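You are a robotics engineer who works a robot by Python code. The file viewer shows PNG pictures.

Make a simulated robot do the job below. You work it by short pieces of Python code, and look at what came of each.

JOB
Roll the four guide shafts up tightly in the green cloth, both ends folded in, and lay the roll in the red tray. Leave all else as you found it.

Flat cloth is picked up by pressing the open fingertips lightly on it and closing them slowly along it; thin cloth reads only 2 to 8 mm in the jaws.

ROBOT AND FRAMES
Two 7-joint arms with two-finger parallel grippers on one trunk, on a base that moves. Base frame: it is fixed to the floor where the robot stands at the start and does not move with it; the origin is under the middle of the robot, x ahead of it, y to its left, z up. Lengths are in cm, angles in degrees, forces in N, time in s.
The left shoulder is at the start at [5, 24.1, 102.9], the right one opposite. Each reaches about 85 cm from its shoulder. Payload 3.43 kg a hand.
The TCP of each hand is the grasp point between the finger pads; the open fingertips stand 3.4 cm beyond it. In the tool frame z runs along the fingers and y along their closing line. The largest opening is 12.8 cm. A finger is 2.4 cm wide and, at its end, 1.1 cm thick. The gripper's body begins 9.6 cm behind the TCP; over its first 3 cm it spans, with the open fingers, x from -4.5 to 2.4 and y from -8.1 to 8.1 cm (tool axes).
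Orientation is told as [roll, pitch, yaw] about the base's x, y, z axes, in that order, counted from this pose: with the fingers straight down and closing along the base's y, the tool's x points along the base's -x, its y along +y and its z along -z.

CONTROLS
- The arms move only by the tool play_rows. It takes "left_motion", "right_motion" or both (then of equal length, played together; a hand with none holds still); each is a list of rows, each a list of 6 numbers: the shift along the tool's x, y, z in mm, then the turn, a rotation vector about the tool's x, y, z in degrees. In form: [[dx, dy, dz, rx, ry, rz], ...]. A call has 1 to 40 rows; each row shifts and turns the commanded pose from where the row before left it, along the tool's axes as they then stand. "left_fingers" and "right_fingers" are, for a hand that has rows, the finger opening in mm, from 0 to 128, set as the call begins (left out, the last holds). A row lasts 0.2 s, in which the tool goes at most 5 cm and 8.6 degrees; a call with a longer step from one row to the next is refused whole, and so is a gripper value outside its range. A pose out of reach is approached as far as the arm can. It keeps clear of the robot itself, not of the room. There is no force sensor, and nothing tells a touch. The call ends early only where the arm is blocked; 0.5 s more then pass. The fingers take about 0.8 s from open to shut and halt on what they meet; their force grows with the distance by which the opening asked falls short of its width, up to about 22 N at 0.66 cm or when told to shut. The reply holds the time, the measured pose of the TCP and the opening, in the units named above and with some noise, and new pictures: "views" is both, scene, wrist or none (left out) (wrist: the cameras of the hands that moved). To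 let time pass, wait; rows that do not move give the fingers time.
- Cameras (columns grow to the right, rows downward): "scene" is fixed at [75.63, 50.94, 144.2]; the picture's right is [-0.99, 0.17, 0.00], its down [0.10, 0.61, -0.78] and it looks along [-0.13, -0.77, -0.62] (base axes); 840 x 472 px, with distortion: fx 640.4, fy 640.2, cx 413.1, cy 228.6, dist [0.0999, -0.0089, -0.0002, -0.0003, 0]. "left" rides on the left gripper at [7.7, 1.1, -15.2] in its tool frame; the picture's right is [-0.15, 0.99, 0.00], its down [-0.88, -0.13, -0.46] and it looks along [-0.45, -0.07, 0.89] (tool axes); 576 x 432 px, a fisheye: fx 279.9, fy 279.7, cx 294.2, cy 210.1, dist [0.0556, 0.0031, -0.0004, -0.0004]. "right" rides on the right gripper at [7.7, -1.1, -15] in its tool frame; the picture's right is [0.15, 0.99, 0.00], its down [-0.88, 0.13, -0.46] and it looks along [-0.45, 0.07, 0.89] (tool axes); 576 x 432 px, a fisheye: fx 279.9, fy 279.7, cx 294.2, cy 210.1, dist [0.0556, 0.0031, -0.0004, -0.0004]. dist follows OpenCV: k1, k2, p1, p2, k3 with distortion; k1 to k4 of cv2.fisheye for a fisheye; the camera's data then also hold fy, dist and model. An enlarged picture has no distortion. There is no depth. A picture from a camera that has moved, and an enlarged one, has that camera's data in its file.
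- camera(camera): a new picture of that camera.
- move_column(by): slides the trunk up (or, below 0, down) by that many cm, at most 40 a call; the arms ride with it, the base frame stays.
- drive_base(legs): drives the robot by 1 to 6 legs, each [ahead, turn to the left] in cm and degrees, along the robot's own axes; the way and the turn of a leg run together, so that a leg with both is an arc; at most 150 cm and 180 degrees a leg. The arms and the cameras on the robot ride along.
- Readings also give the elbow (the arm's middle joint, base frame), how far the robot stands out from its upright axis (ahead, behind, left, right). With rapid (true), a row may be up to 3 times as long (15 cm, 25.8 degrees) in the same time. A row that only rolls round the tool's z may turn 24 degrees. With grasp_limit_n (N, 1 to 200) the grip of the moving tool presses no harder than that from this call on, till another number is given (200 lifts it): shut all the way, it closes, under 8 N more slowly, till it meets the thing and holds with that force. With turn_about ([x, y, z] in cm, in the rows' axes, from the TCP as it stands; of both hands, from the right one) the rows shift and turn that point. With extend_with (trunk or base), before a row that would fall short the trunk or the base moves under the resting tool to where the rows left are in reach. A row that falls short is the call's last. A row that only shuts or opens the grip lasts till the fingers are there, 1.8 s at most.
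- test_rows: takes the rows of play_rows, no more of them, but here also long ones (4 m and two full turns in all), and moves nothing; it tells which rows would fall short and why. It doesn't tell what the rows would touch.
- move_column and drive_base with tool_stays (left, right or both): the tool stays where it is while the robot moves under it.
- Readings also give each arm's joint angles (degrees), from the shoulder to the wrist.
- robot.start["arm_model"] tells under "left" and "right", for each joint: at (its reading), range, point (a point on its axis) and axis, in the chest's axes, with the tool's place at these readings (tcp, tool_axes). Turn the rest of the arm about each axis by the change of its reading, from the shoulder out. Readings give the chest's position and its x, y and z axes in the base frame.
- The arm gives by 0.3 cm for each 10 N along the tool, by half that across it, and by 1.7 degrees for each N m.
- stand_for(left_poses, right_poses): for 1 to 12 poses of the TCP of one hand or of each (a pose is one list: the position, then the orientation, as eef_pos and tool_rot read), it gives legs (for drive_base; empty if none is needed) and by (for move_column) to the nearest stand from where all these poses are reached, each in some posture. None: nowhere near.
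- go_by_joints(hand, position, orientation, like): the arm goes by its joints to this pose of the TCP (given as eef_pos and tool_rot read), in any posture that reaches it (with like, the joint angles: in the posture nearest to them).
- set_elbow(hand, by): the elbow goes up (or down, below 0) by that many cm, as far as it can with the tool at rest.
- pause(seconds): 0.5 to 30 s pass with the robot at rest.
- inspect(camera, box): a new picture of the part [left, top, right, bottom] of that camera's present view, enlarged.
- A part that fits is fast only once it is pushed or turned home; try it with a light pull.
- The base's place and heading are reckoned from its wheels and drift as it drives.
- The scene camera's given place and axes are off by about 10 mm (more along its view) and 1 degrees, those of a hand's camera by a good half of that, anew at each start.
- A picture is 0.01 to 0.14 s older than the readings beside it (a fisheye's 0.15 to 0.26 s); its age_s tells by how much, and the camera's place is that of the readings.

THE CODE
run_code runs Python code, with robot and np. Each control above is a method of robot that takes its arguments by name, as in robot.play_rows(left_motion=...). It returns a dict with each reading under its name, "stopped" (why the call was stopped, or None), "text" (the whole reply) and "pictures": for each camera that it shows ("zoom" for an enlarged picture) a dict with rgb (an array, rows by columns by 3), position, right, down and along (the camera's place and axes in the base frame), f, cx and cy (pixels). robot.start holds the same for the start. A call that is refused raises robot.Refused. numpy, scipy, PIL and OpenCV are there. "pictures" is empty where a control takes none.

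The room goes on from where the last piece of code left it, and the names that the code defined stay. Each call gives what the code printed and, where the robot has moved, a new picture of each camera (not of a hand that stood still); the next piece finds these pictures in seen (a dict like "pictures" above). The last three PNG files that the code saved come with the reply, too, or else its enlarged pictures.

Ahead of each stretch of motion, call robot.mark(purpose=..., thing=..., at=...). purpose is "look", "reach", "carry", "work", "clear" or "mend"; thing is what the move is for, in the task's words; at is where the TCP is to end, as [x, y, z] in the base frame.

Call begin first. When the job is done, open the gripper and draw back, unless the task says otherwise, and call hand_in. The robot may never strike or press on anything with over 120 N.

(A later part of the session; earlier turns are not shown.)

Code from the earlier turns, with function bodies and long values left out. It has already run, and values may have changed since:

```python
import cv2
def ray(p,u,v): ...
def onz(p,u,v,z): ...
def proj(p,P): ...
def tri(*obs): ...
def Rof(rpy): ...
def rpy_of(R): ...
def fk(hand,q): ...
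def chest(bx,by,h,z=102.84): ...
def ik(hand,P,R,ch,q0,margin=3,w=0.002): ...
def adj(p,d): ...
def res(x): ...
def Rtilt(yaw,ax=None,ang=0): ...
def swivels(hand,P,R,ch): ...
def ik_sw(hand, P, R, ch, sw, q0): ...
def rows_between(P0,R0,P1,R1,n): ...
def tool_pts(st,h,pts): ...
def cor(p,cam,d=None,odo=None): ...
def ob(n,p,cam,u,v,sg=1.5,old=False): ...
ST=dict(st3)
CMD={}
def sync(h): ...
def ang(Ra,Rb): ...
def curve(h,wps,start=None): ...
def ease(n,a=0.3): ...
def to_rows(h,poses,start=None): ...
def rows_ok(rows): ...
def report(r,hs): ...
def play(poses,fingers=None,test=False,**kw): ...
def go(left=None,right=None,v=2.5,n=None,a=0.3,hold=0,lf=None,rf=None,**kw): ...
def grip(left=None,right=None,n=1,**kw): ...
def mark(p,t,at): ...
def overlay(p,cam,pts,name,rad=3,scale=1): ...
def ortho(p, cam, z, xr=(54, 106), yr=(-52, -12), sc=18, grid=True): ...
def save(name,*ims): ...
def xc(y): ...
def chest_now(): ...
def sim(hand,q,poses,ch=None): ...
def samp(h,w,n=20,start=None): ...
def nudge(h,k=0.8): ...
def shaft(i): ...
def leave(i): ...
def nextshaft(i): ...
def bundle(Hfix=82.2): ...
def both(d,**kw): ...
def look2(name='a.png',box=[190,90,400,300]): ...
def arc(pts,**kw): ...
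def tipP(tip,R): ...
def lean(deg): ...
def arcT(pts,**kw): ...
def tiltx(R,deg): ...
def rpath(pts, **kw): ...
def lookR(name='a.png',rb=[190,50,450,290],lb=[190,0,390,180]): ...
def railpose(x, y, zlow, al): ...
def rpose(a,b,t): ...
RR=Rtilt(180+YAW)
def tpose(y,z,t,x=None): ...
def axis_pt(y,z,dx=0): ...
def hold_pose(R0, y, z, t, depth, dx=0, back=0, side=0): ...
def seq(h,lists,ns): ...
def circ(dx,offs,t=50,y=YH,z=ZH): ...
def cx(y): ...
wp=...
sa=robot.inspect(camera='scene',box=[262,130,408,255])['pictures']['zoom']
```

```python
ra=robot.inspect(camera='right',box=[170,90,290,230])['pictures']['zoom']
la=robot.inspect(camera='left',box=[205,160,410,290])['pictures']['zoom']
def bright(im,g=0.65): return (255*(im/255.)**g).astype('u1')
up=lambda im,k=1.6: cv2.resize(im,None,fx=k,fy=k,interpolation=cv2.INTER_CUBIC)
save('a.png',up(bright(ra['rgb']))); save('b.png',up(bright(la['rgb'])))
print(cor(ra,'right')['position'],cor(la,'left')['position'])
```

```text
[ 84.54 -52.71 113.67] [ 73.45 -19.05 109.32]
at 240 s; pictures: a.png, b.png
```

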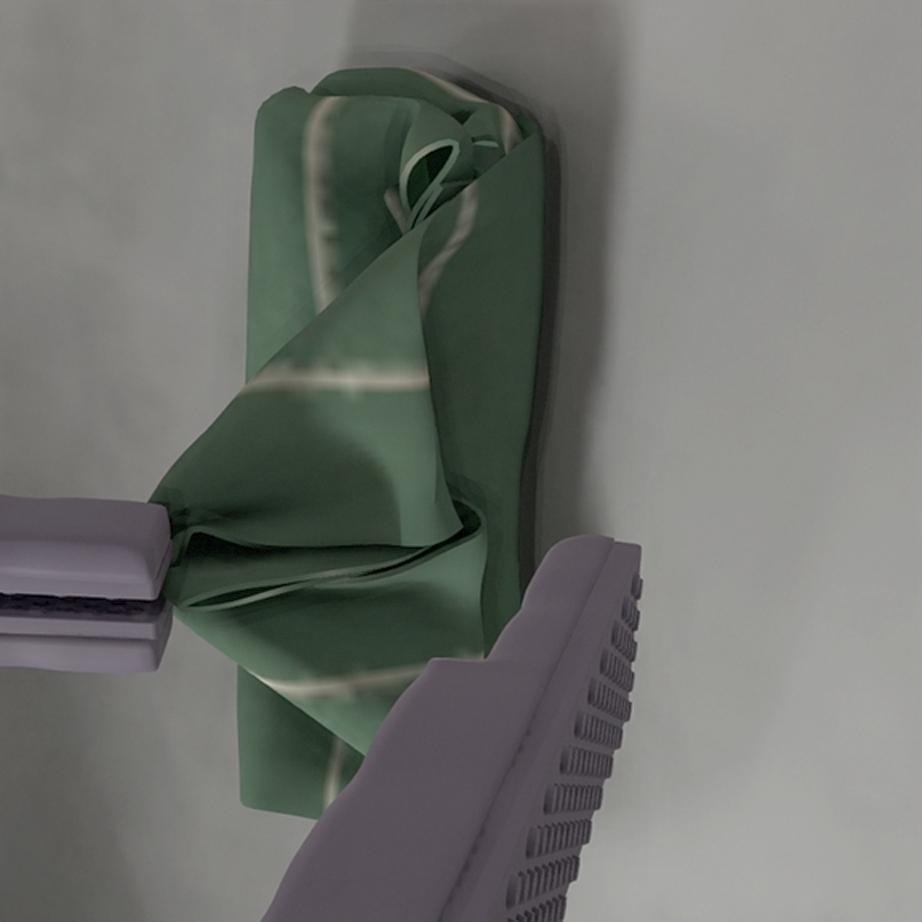

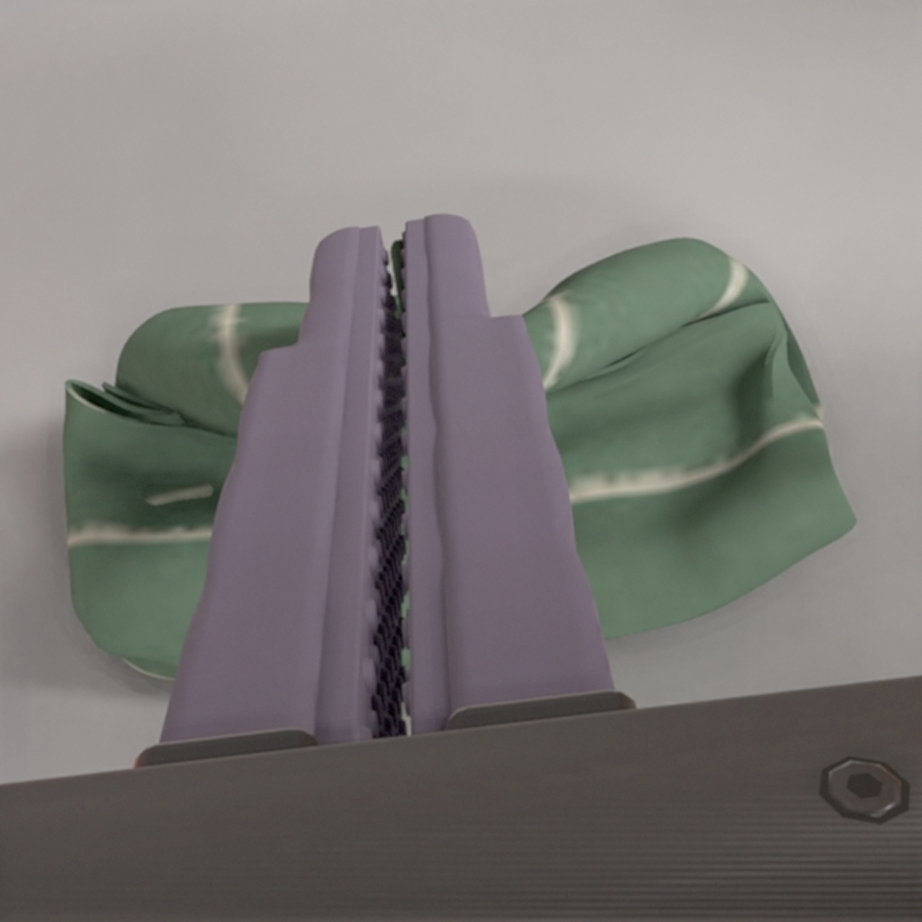

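```python
R_=cor(ra,'right'); L_=cor(la,'left'); S_=cor(sa,'scene')
k=1.6
for uv in [(545,140),(540,330),(522,520)]: print('front',onz(R_,uv[0]/k,uv[1]/k,82.7).round(2))
for uv in [(220,433),(330,437),(440,431)]: print('rear',onz(S_,*uv,82.4).round(2))
for uv in [(150,678),(620,636),(760,570),(855,520)]: print('rear L',onz(L_,uv[0]/k,uv[1]/k,83.5).round(2),onz(L_,uv[0]/k,uv[1]/k,85).round(2))
print('flap far corner',tri((R_,458/k,145/k),(L_,67/k,383/k)),tri((R_,458/k,145/k),(S_,205,260)))
print('stripe far end',tri((R_,328/k,98/k),(L_,68/k,541/k)),tri((R_,328/k,98/k),(S_,195,326)))
print('near rear corner',tri((R_,240/k,803/k),(L_,856/k,521/k)))
```

```text
front [ 81.91 -30.98  82.7 ]
front [ 78.   -30.86  82.7 ]
front [ 73.63 -30.36  82.7 ]
rear [ 81.92 -24.82  82.4 ]
rear [ 77.82 -24.06  82.4 ]
rear [ 73.68 -23.89  82.4 ]
rear L [ 81.62 -25.36  83.5 ] [ 81.14 -24.99  85.  ]
rear L [ 71.21 -24.25  83.5 ] [ 71.34 -23.95  85.  ]
rear L [ 67.93 -25.06  83.5 ] [ 68.25 -24.71  85.  ]
rear L [ 65.65 -25.73  83.5 ] [ 66.1  -25.34  85.  ]
flap far corner (array([ 82.  , -31.59,  86.41]), [0.07, 0.07]) (array([ 82.  , -31.23,  85.91]), [0.12, 0.12])
stripe far end (array([ 82.44, -28.06,  85.87]), [0.01, 0.01]) (array([ 82.47, -27.66,  85.41]), [0.08, 0.08])
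near rear corner (array([ 66.49, -24.94,  86.57]), [0.07, 0.07])
at 240 s; pictures: none, as the robot has not moved
```

```python
wp=[railpose(cx(-23),-23,89.0,36),railpose(cx(-18),-18,85.2,33)]
mark('work','green cloth: wrap the free end over the shafts',wp[-1][0])
go(left=wp,v=1.5,a=0.25)
ra=robot.inspect(camera='right',box=[150,90,290,230])['pictures']['zoom']
la=robot.inspect(camera='left',box=[195,80,410,260])['pictures']['zoom']
sa=robot.inspect(camera='scene',box=[255,180,401,280])['pictures']['zoom']
save('a.png',up(bright(ra['rgb']),1.4),up(bright(la['rgb']),1.4)); save('b.png',sa['rgb'])
```

```text
left pos [74.97, -15.88, 88.0] err [ 0.08 -0.07 -0.06] rot [0.0, 56.9, 85.3] aerr 0.4 w 0.3 elb [60.69, 29.33, 102.47] q [69.9, 41.1, -79.3, 91.2, -64.0, 43.2, -51.7]
  t 242.9 chest [23.68, -6.15, 110.94] stopped None
at 243 s; pictures: scene, left, a.png, b.png
```

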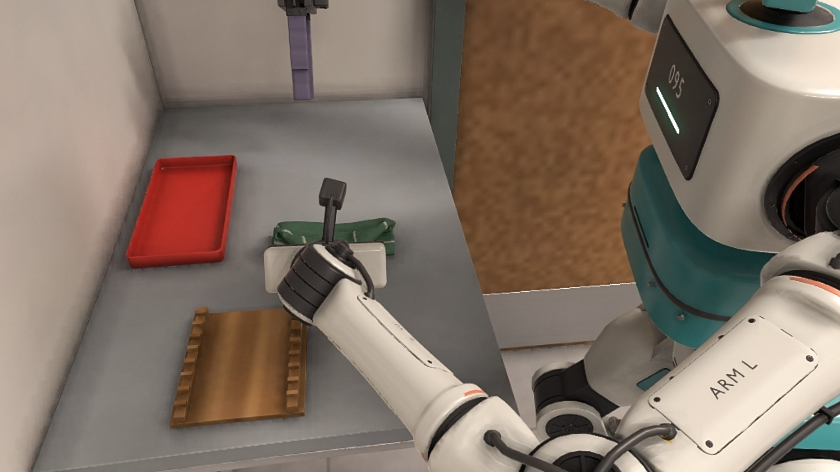

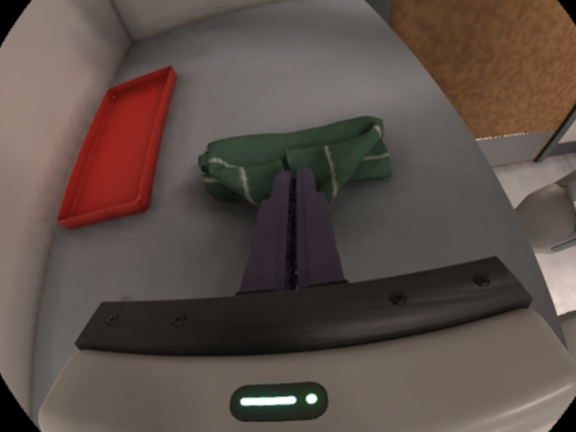

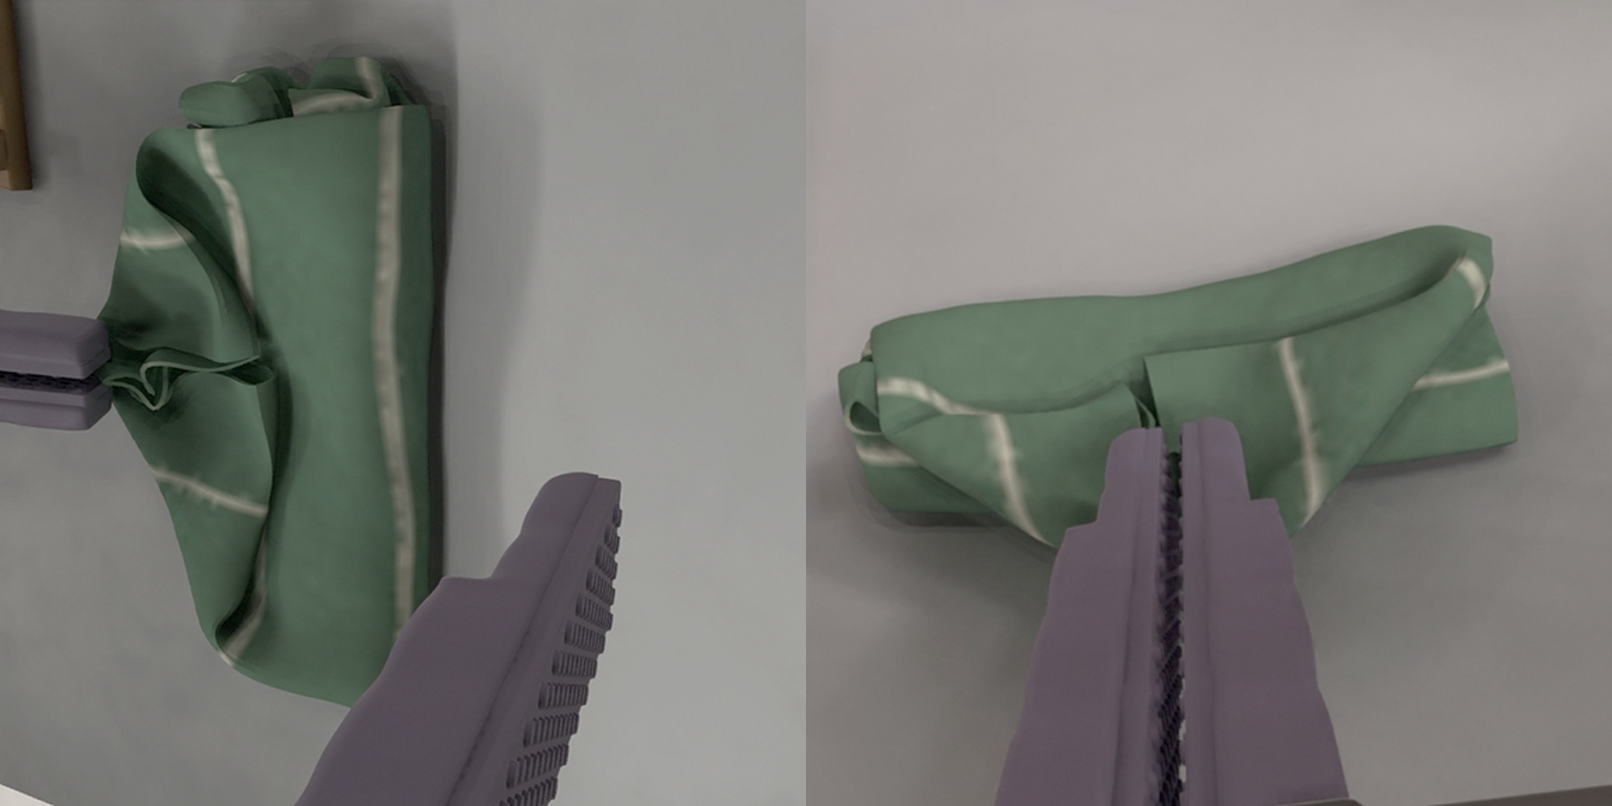

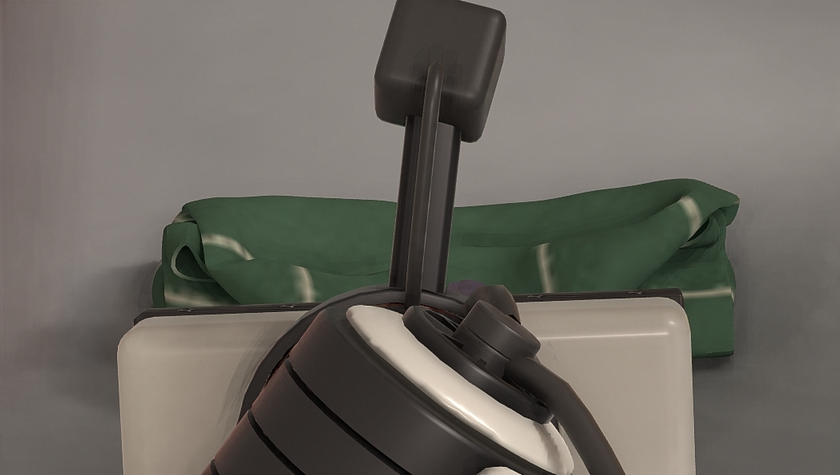

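```python
R_=cor(ra,'right'); L_=cor(la,'left'); S_=cor(sa,'scene'); k=1.4
Rr=lambda u,v:(R_,u/k,v/k); Ll=lambda u,v:(L_,(u-806)/k,v/k)
np.set_printoptions(precision=2,suppress=True)
for uv in [(431,130),(431,330),(429,560)]: print('front',onz(*Rr(*uv),82.7))
for uv in [(900,512),(1000,520),(1365,465),(1515,443)]: print('rear',onz(*Ll(*uv),82.7),onz(*Ll(*uv),83.7))
print('stripe2 far',tri(Rr(203,130),Ll(880,385)))
print('stripe2 near',tri(Rr(228,660),Ll(1478,295)))
print('far corner',tri(Rr(260,358),Ll(1125,383)))
print('near corner',tri(Rr(272,378),Ll(1147,357)))
print('near flap stripe',tri(Rr(266,514),Ll(1285,340)))
print('far flap stripe',tri(Rr(193,236),Ll(997,415)))
print('inner stripe near end',tri(Ll(1507,367),(S_,734,291)))
print('inner near corner',tri(Ll(1516,441),(S_,733,354)))
print('inner stripe far end',tri(Ll(858,452),(S_,165,295)))
print('start corner loop',tri(Ll(860,415),(S_,188,262)))
print('near top',tri(Ll(1490,238),(S_,739,197)))
save('a.png',ortho(ra,'right',84.3,xr=(62,86),yr=(-33,-14),sc=30),ortho(la,'left',84.3,xr=(62,86),yr=(-33,-14),sc=30))
```

```text
front [ 81.76 -27.66  82.7 ]
front [ 76.69 -27.46  82.7 ]
front [ 70.02 -27.13  82.7 ]
rear [ 82.49 -22.39  82.7 ] [ 82.09 -21.63  83.7 ]
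rear [ 79.8  -21.46  82.7 ] [ 79.53 -20.75  83.7 ]
rear [ 70.33 -20.77  82.7 ] [ 70.54 -20.1   83.7 ]
rear [ 66.62 -20.49  82.7 ] [ 67.01 -19.83  83.7 ]
stripe2 far (array([ 81.46, -23.56,  86.25]), [0.08, 0.08])
stripe2 near (array([ 67.12, -22.57,  86.08]), [0.24, 0.24])
far corner (array([ 75.7 , -23.32,  84.77]), [0.13, 0.13])
near corner (array([ 75.15, -23.85,  84.91]), [0.01, 0.01])
near flap stripe (array([ 71.49, -23.4 ,  85.05]), [0.25, 0.25])
far flap stripe (array([ 78.79, -22.32,  85.73]), [0.09, 0.09])
inner stripe near end (array([ 66.  , -22.84,  82.81]), [0.06, 0.06])
inner near corner (array([ 66.23, -21.11,  81.84]), [0.0, 0.0])
inner stripe far end (array([ 82.94, -23.34,  84.19]), [0.09, 0.09])
start corner loop (array([ 82.16, -23.08,  85.67]), [0.18, 0.18])
near top (array([ 65.22, -26.95,  83.28]), [0.02, 0.02])
at 243 s; pictures: a.png
```

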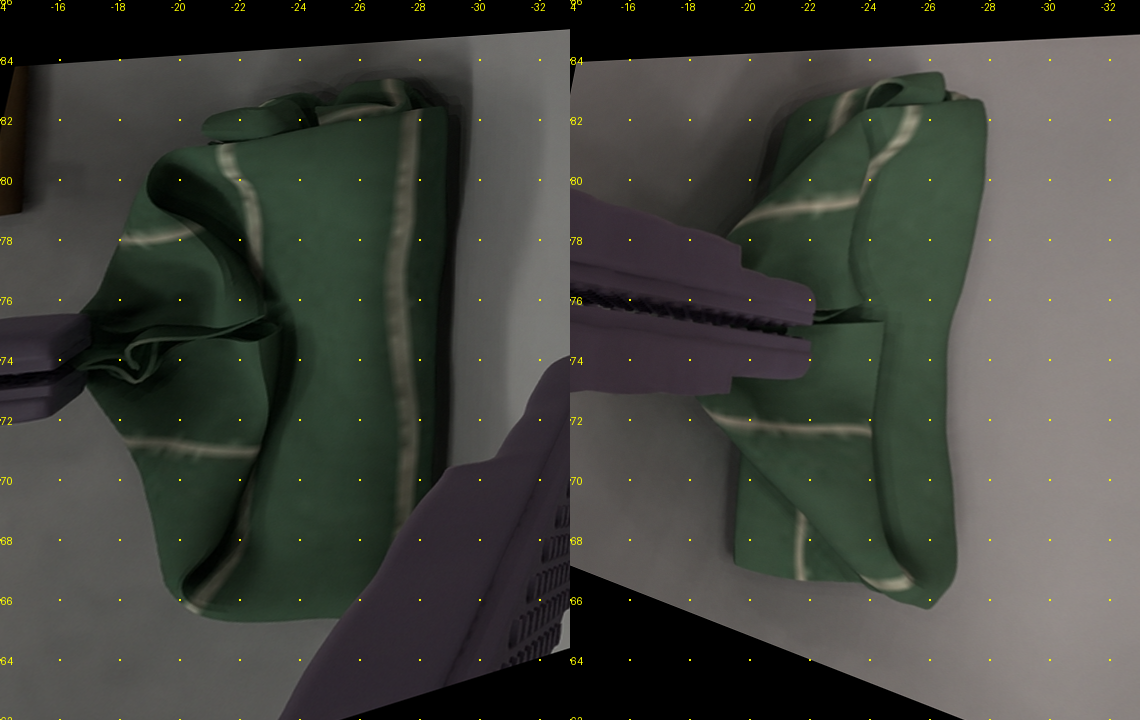

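```python
p=railpose(cx(-17),-17,82.8,42)
mark('work','green cloth: lay the free end down behind the roll',p[0])
go(left=[p],v=1.2)
grip(left=3.5)
ra=robot.inspect(camera='right',box=[150,90,290,230])['pictures']['zoom']
la=robot.inspect(camera='left',box=[195,80,410,260])['pictures']['zoom']
save('a.png',up(bright(ra['rgb']),1.4),up(bright(la['rgb']),1.4))
```

```text
left pos [75.06, -15.28, 86.0] err [0.13 0.   0.03] rot [0.1, 48.3, 85.6] aerr 0.4 w 0.3 elb [61.8, 28.36, 104.49] q [74.5, 39.3, -84.5, 90.7, -70.4, 46.3, -44.2]
  t 244.4 chest [23.67, -6.16, 110.94] stopped None
left pos [75.05, -15.27, 85.97] err [0.12 0.01 0.  ] rot [0.2, 48.3, 85.6] aerr 0.4 w 3.48 elb [61.8, 28.36, 104.49] q [74.5, 39.4, -84.5, 90.8, -70.5, 46.3, -44.2]
  t 245.3 chest [23.68, -6.15, 110.93] stopped None
at 246 s; pictures: scene, left, a.png
```

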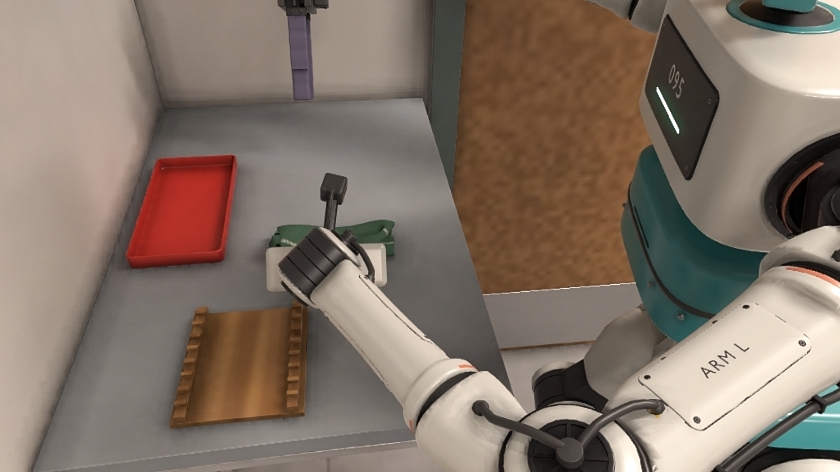

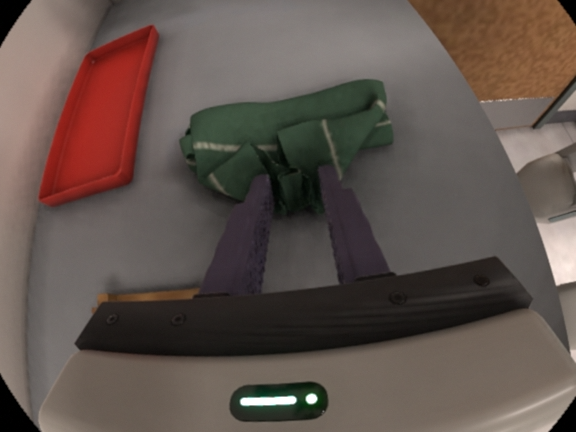

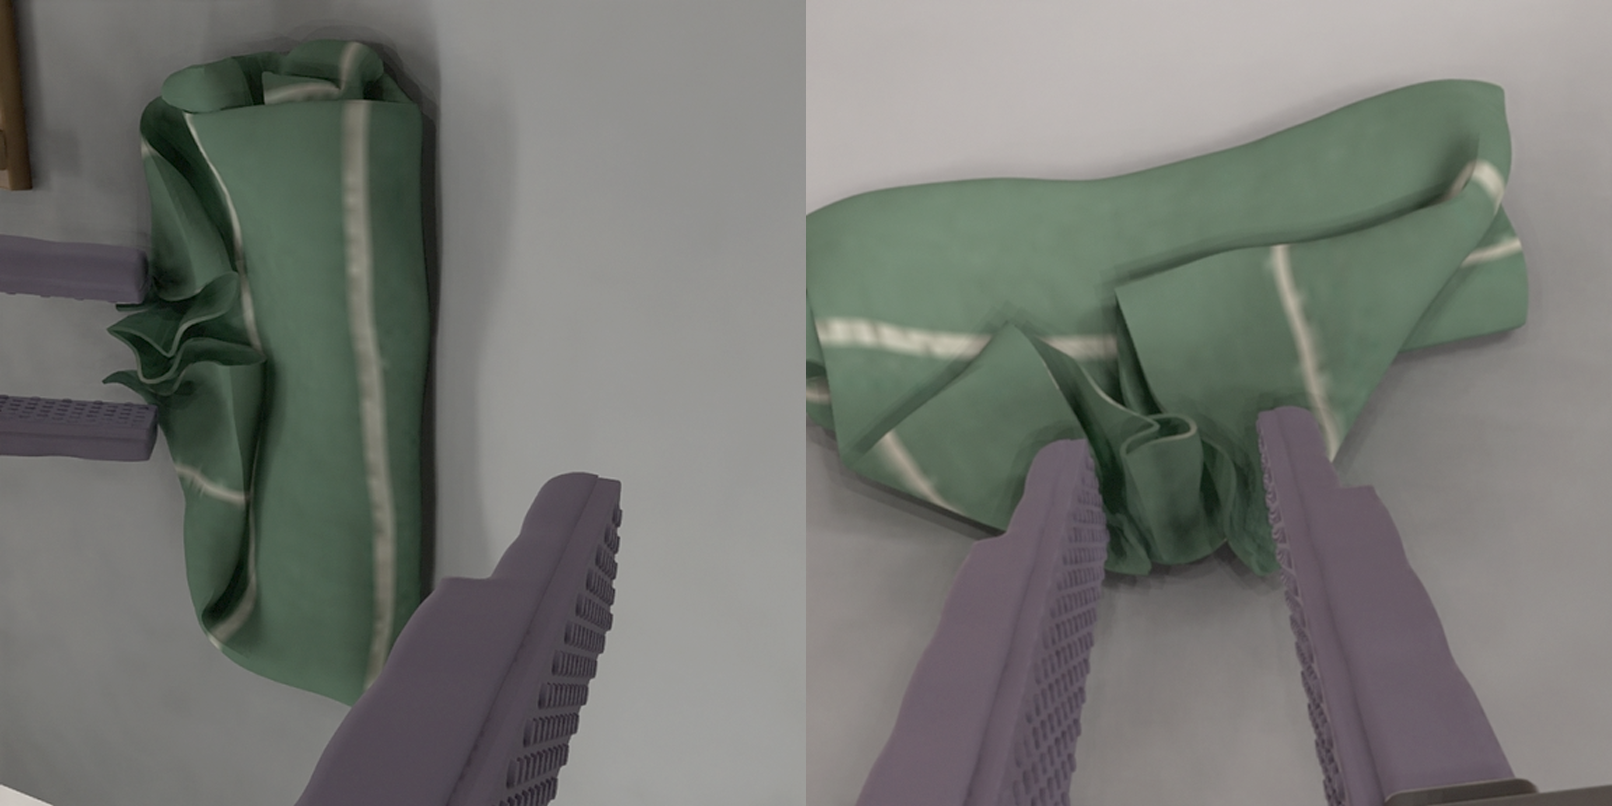

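```python
R_=cor(ra,'right'); L_=cor(la,'left'); k=1.4
print('far corner',tri(Rr(235,272),Ll(1010,322)))
print('near corner',tri(Rr(265,355),Ll(1118,293)))
print('s4 far end',tri(Rr(188,116),Ll(818,330)))
print('s4 mid',tri(Rr(245,280),Ll(1040,345)),tri(Rr(255,325),Ll(1100,348)))
print('s5 near',tri(Rr(246,498),Ll(1277,247)))
print('pleat',tri(Rr(140,378),Ll(1195,430)))
print('s4 near end',tri(Rr(215,645),Ll(1495,195)))
for uv in [(436,130),(437,330),(433,560)]: print('front',onz(*Rr(*uv),82.7))
for uv in [(1410,347),(1523,324)]: print('rear',onz(*Ll(*uv),82.6))
for uv in [(845,460),(1000,530),(1170,570),(1340,455)]: print('hinge',onz(*Ll(*uv),82.8))
for al in (55,65,75):
    t=robot.test_rows(left_motion=to_rows('left',samp('left',[railpose(75.5,-17.5,86.5,al),railpose(75.5,-22.5,84.3,al),railpose(75.5,-16,82.6,al)],15))); print(al,t['text'])
```

```text
far corner (array([ 77.84, -22.44,  84.55]), [0.14, 0.14])
near corner (array([ 75.5 , -22.87,  84.12]), [0.02, 0.02])
s4 far end (array([ 81.75, -22.45,  85.68]), [0.15, 0.15])
s4 mid (array([ 77.44, -22.12,  83.89]), [0.06, 0.06]) (array([ 76.14, -21.96,  83.5 ]), [0.06, 0.06])
s5 near (array([ 71.69, -22.55,  84.92]), [0.19, 0.19])
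pleat (array([ 74.34, -18.63,  84.72]), [0.11, 0.11])
s4 near end (array([ 67.3 , -21.86,  85.86]), [0.2, 0.2])
front [ 81.78 -27.82  82.7 ]
front [ 76.72 -27.67  82.7 ]
front [ 70.06 -27.28  82.7 ]
rear [ 69.19 -20.73  82.6 ]
rear [ 66.59 -20.68  82.6 ]
hinge [ 82.71 -20.94  82.8 ]
hinge [ 79.19 -18.26  82.8 ]
hinge [ 75.59 -16.46  82.8 ]
hinge [ 71.43 -18.3   82.8 ]
55 every row is in reach
65 every row is in reach
75 every row is in reach
at 246 s; pictures: scene
```

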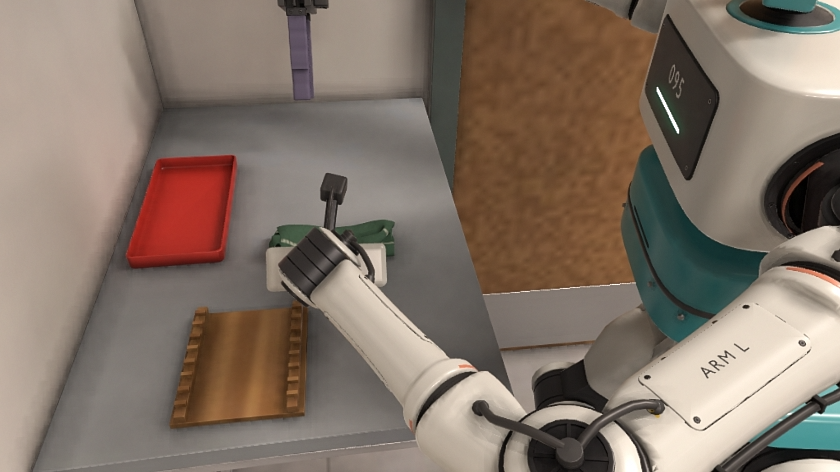

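```python
wp=[railpose(75.3,-16.8,85.6,47),railpose(76,-20.5,86.8,57),railpose(76.3,-23.6,85.8,65),railpose(76.3,-23.7,84.1,65)]
mark('mend','green cloth: open the folded-back corners of the free end',wp[-1][0])
go(left=wp,v=1.8,lf=2.6)
ra=robot.inspect(camera='right',box=[150,90,290,230])['pictures']['zoom']
la=robot.inspect(camera='left',box=[180,120,420,310])['pictures']['zoom']
save('a.png',up(bright(ra['rgb']),1.4),up(bright(la['rgb']),1.4))
```

```text
left pos [76.51, -23.46, 87.57] err [ 0.18 -0.11 -0.12] rot [-0.3, 24.9, 85.5] aerr 0.3 w 2.57 elb [65.24, 14.15, 110.99] q [90.4, 12.5, -94.0, 69.2, -77.0, 64.0, -27.8]
  t 248.3 chest [23.64, -6.14, 110.75] stopped None
at 248 s; pictures: scene, left, a.png
```

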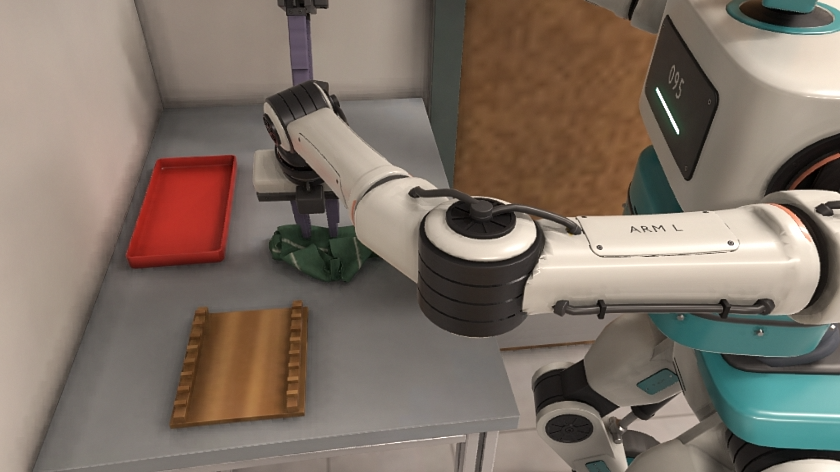

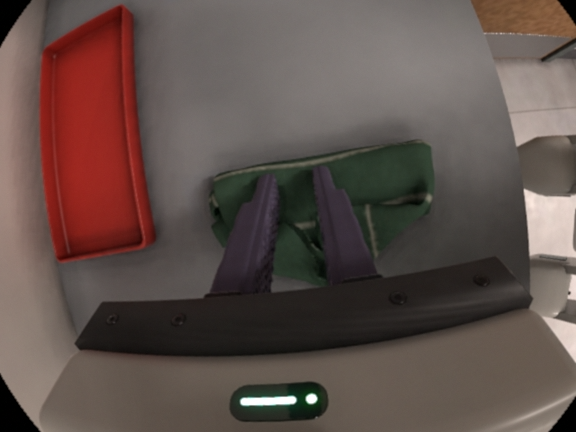

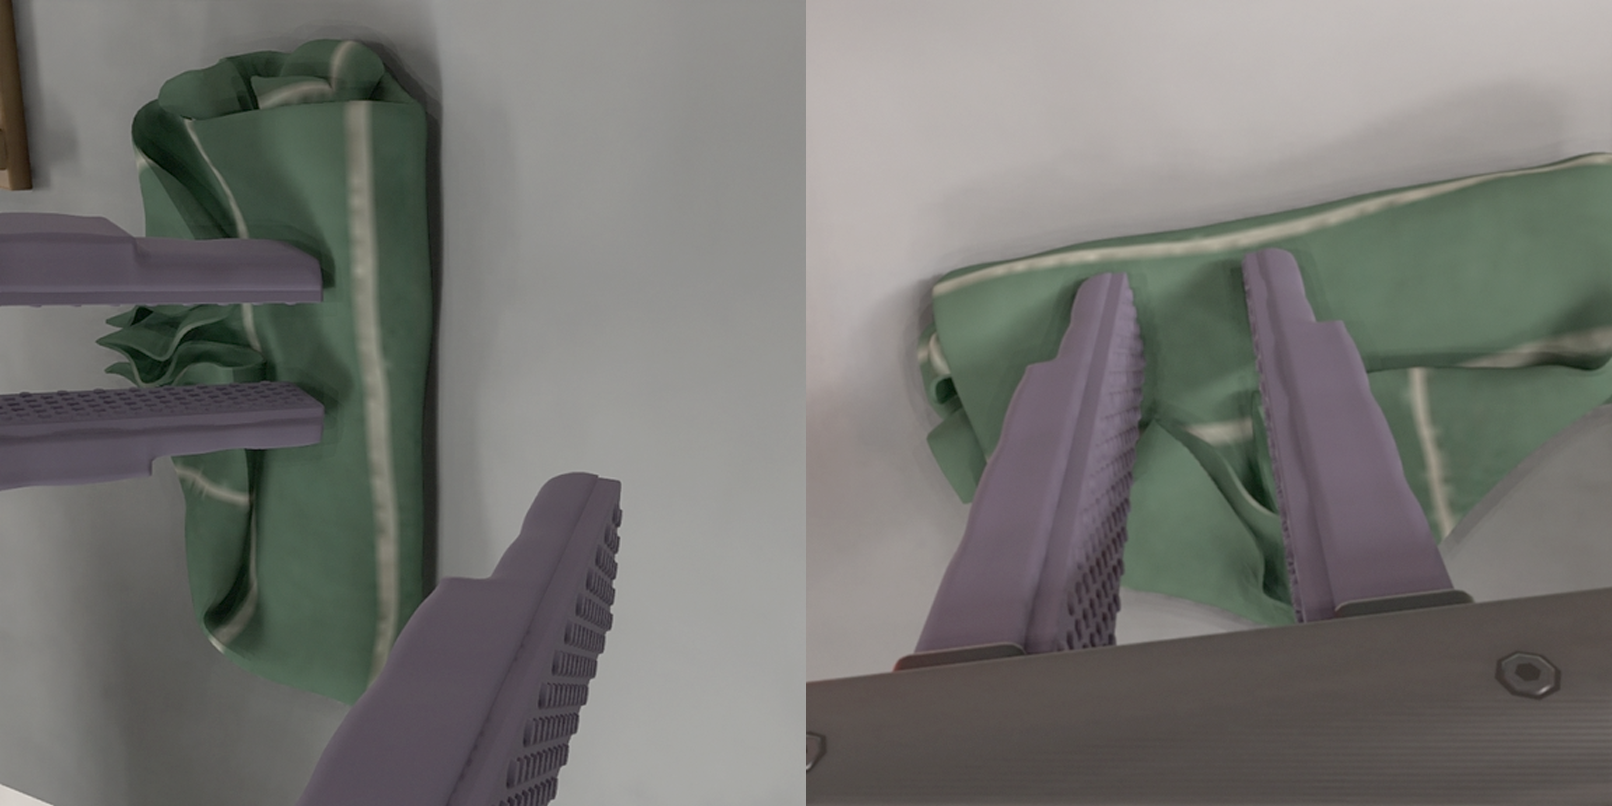

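```python
mark('mend','green cloth: open the folded-back corners of the free end',railpose(75.0,-17.5,82.65,65)[0])
go(left=[railpose(76.1,-22.3,83.85,65),railpose(75.7,-20.7,83.0,65)],n=4,a=0.2,lf=3.8)
go(left=[railpose(75.3,-19.3,82.7,65),railpose(75.0,-17.5,82.65,65)],n=4,a=0.2,lf=6.5)
ra=robot.inspect(camera='right',box=[140,90,280,230])['pictures']['zoom']
la=robot.inspect(camera='left',box=[180,70,420,300])['pictures']['zoom']
sa=robot.inspect(camera='scene',box=[255,200,401,305])['pictures']['zoom']
save('a.png',up(bright(ra['rgb']),1.4),up(bright(la['rgb']),1.4)); save('b.png',sa['rgb'])
```

```text
left pos [75.77, -20.25, 86.72] err [0.04 0.1  0.13] rot [-0.2, 25.0, 85.5] aerr 0.2 w 3.79 elb [64.97, 17.21, 110.58] q [89.8, 18.7, -94.8, 76.9, -78.4, 62.4, -26.3]
  t 249.7 chest [23.63, -6.15, 110.75] stopped None
left pos [75.11, -17.18, 86.25] err [ 0.08 -0.03  0.01] rot [-0.2, 25.0, 85.5] aerr 0.2 w 6.48 elb [64.84, 20.89, 110.45] q [89.7, 24.7, -95.2, 83.6, -79.3, 61.7, -25.6]
  t 251.0 chest [23.64, -6.15, 110.75] stopped None
at 251 s; pictures: scene, left, a.png, b.png
```

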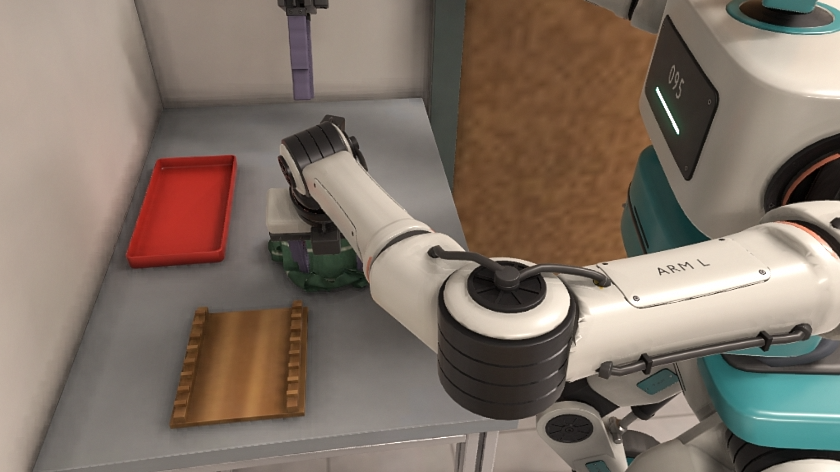

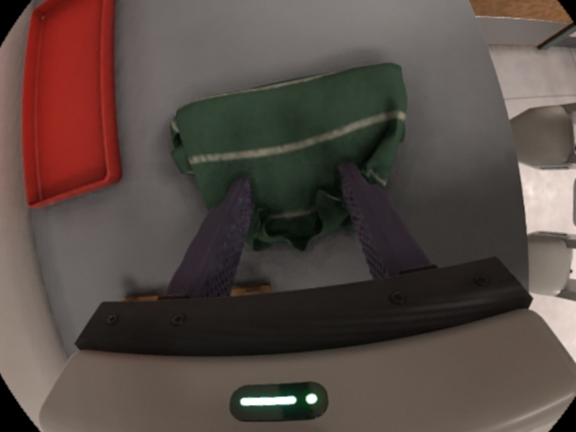

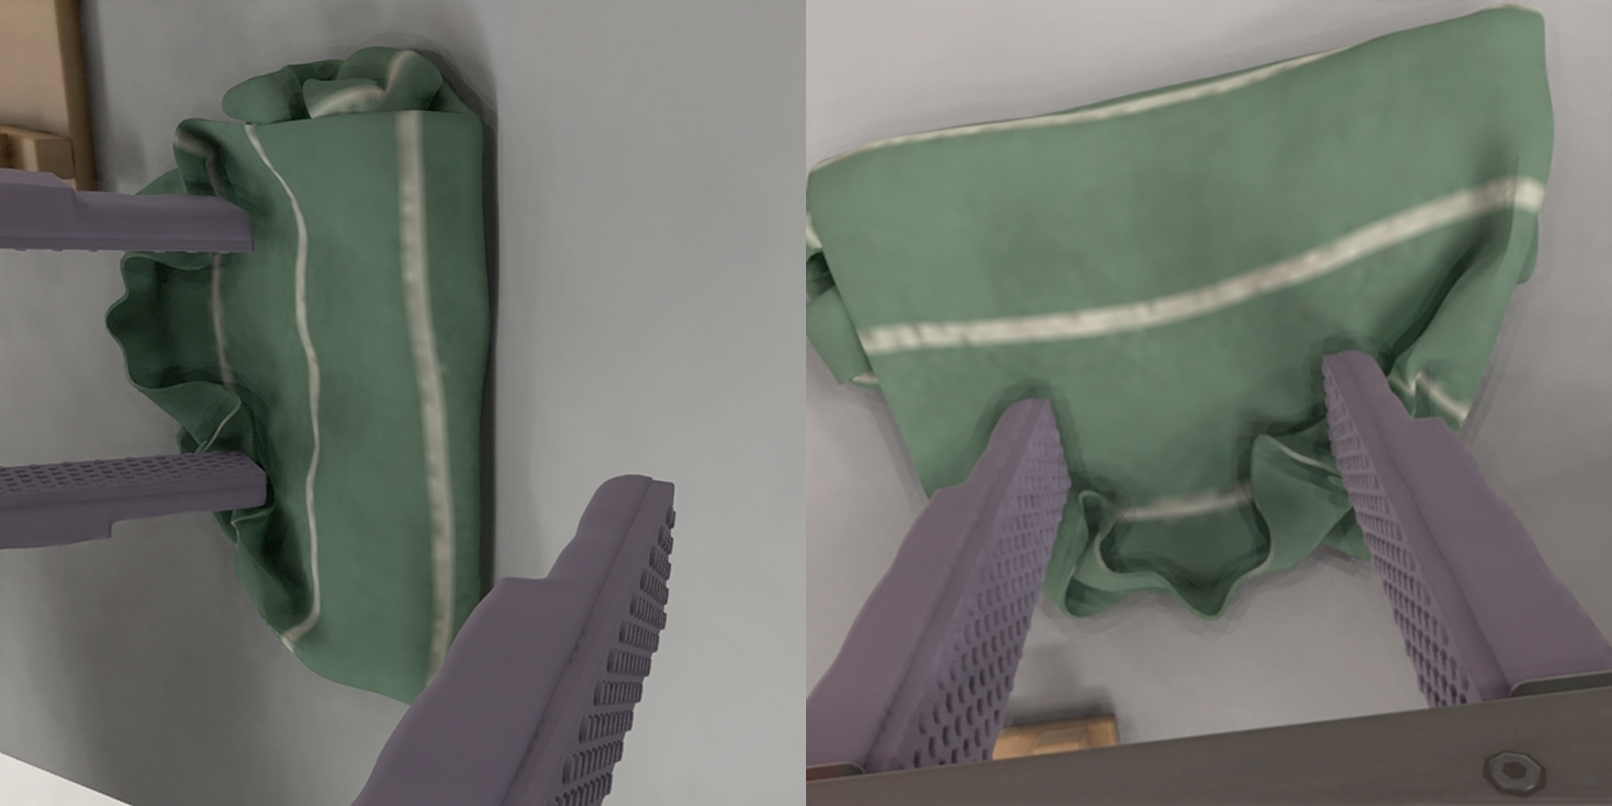

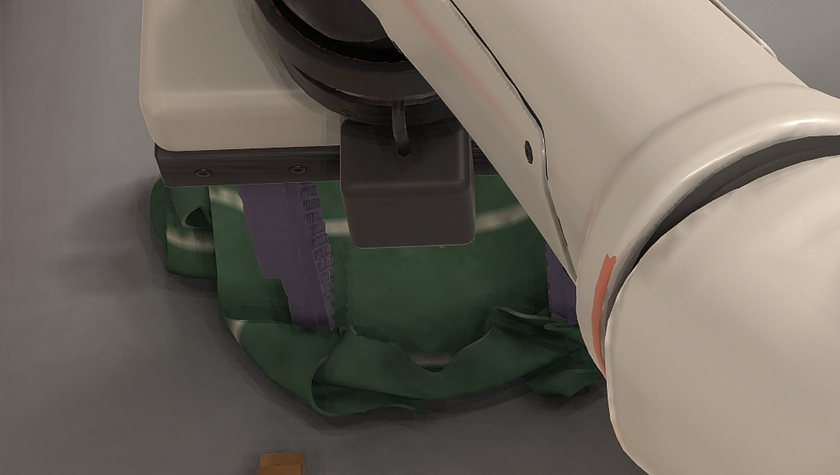

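```python
L_=cor(la,'left'); print('rack corner',onz(*Ll(1115,718),82.5),onz(*Ll(1115,718),83.2))
go(left=[railpose(74.5,-16.2,82.6,68),railpose(74.3,-14.6,82.6,70)],n=5,a=0.2,lf=9.6)
ra=robot.inspect(camera='right',box=[130,90,280,240])['pictures']['zoom']
la=robot.inspect(camera='left',box=[160,40,430,300])['pictures']['zoom']
sa=robot.inspect(camera='scene',box=[255,210,401,315])['pictures']['zoom']
save('a.png',up(bright(ra['rgb']),1.4),up(bright(la['rgb']),1.4)); save('b.png',sa['rgb'])
```

```text
rack corner [ 78.63 -11.99  82.5 ] [ 78.46 -12.18  83.2 ]
left pos [74.44, -14.45, 86.23] err [0.14 0.11 0.02] rot [-0.3, 20.5, 85.6] aerr 0.6 w 9.57 elb [64.31, 22.0, 111.29] q [91.7, 26.9, -96.9, 87.6, -80.7, 64.8, -22.8]
  t 252.5 chest [23.63, -6.15, 110.75] stopped None
at 253 s; pictures: scene, left, a.png, b.png
```

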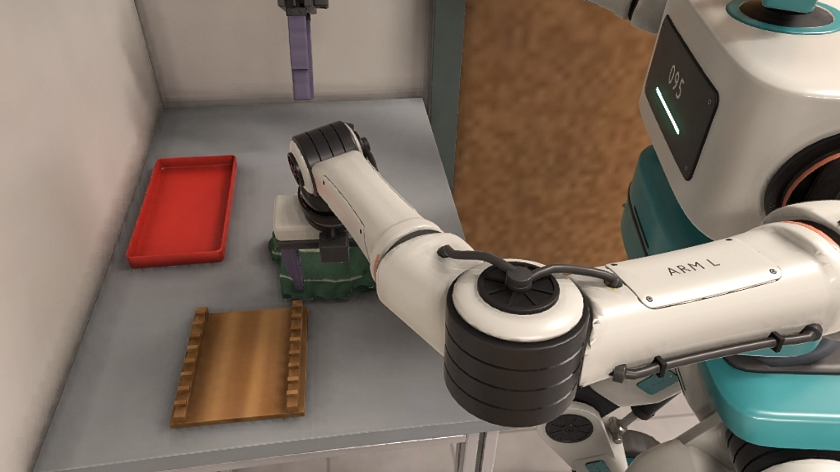

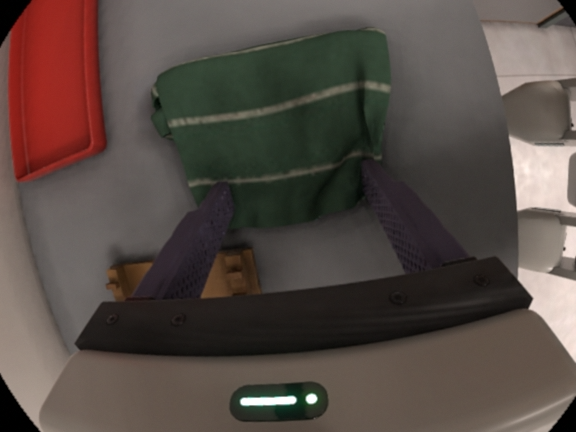

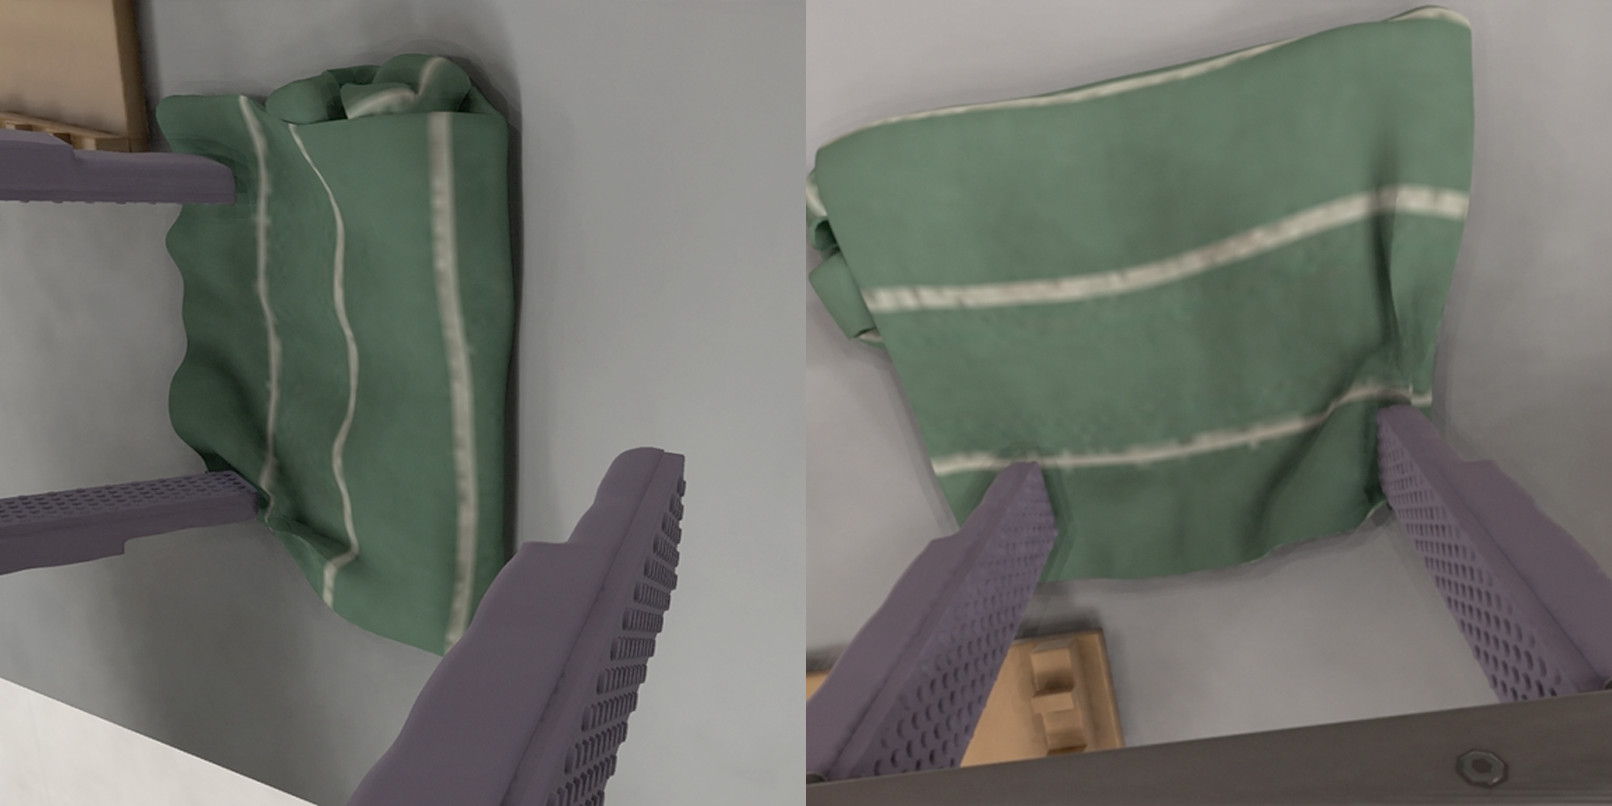

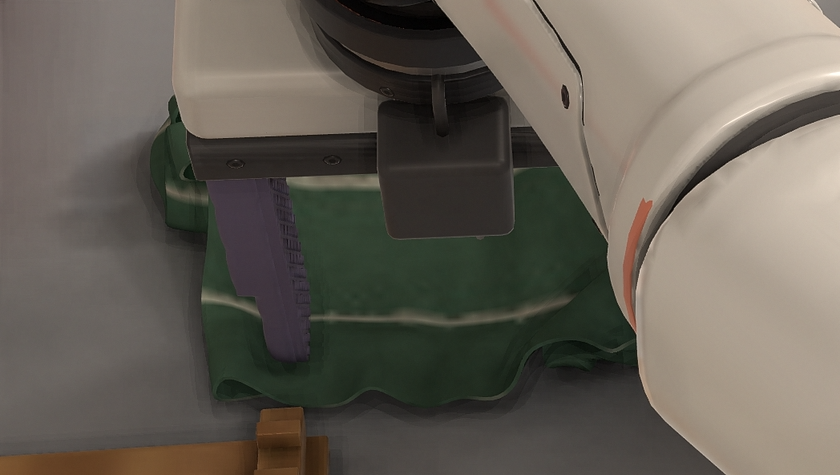

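```python
go(left=[railpose(73.1,-14.2,82.55,70)],n=4,a=0.2,lf=11.4)
wl=[railpose(73.4,-14.8,84.3,66),railpose(74.3,-16.6,84.4,52),railpose(74.6,-16.8,82.9,44)]
wr=[(np.array([75.5,-36,95.]),tiltx(RR,14)),tpose(-24.3,87.0,0,74.3)]
q,E=sim('right',ST['right_joint angles'],samp('right',wr+[tpose(-24.3,82.7,0,74.3),tpose(-22,82.7,0,74.3)],20)); print(E[:,1].min(),E[-1],q)
cl,_=curve('left',wl); cr,_=curve('right',wr)
pl=[cl(t) for t in ease(9)]; pr=[cr(t) for t in ease(14)]; pl+=[pl[-1]]*5
print(rows_ok(to_rows('left',pl)),rows_ok(to_rows('right',pr)))
t=play({'left':pl,'right':pr},test=True)
```

```text
left pos [73.12, -14.07, 86.23] err [0.02 0.09 0.07] rot [-0.5, 19.9, 85.6] aerr 0.5 w 11.36 elb [64.61, 22.29, 112.54] q [93.3, 27.8, -98.7, 91.0, -80.7, 63.9, -20.3]
  t 253.8 chest [23.63, -6.23, 110.63] stopped None
-51.388450130537095 [ 51.96 -41.35 115.2 ] [  99.61   10.44 -107.5    70.98  -75.67   78.5    48.94]
True True
every row is in reach
at 254 s; pictures: scene, left
```

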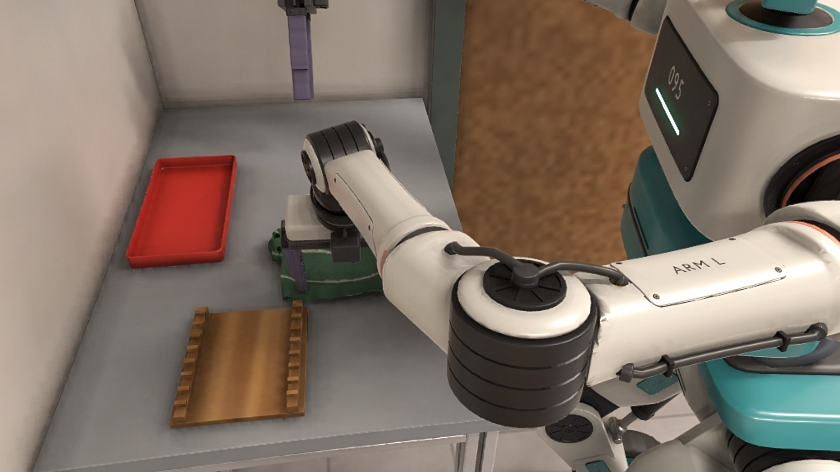

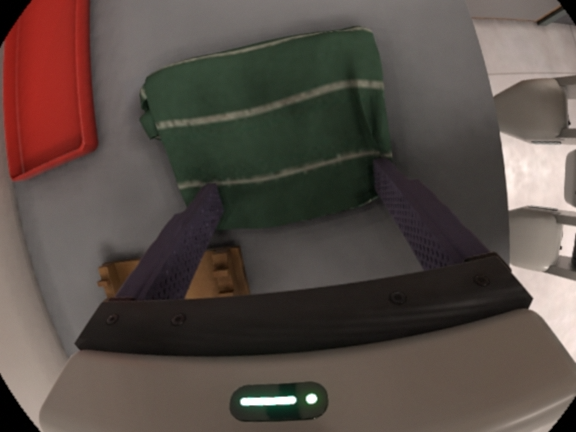

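```python
mark('reach','the roll of shafts and green cloth',wr[-1][0])
first=railpose(73.2,-14.4,83.8,68)
cl,_=curve('left',[railpose(73.8,-15.6,84.8,60),railpose(74.4,-16.6,84.3,50),railpose(74.6,-16.8,82.9,44)],start=first)
pl=[first]+[cl(t) for t in ease(8)]; pl+=[pl[-1]]*5
print(rows_ok(to_rows('left',pl)))
r=play({'left':pl,'right':pr},{'left':8.0,'right':7.6})
ra=robot.inspect(camera='right',box=[170,50,450,300])['pictures']['zoom']
la=robot.inspect(camera='left',box=[170,50,420,270])['pictures']['zoom']
save('a.png',up(bright(ra['rgb']),1.4),up(bright(la['rgb']),1.4))
save('b.png',ortho(ra,'right',83.3,xr=(62,86),yr=(-33,-11),sc=30),ortho(la,'left',83.3,xr=(62,86),yr=(-33,-11),sc=30))
```

```text
True
left pos [74.9, -15.28, 86.21] err [ 0.18 -0.09  0.08] rot [-0.4, 46.1, 85.2] aerr 0.4 w 7.97 elb [62.06, 28.04, 105.24] q [77.8, 39.1, -87.8, 91.7, -71.3, 46.0, -41.4]
right pos [74.38, -24.22, 90.49] err [0.08 0.08 0.09] rot [0.0, 0.3, 175.6] aerr 0.3 w 7.6 elb [50.94, -43.09, 117.63] q [103.3, 14.0, -105.7, 72.2, -73.9, 82.4, 46.7]
  t 256.8 chest [23.74, -6.25, 110.94] stopped None
at 258 s; pictures: scene, right, left, a.png, b.png
```

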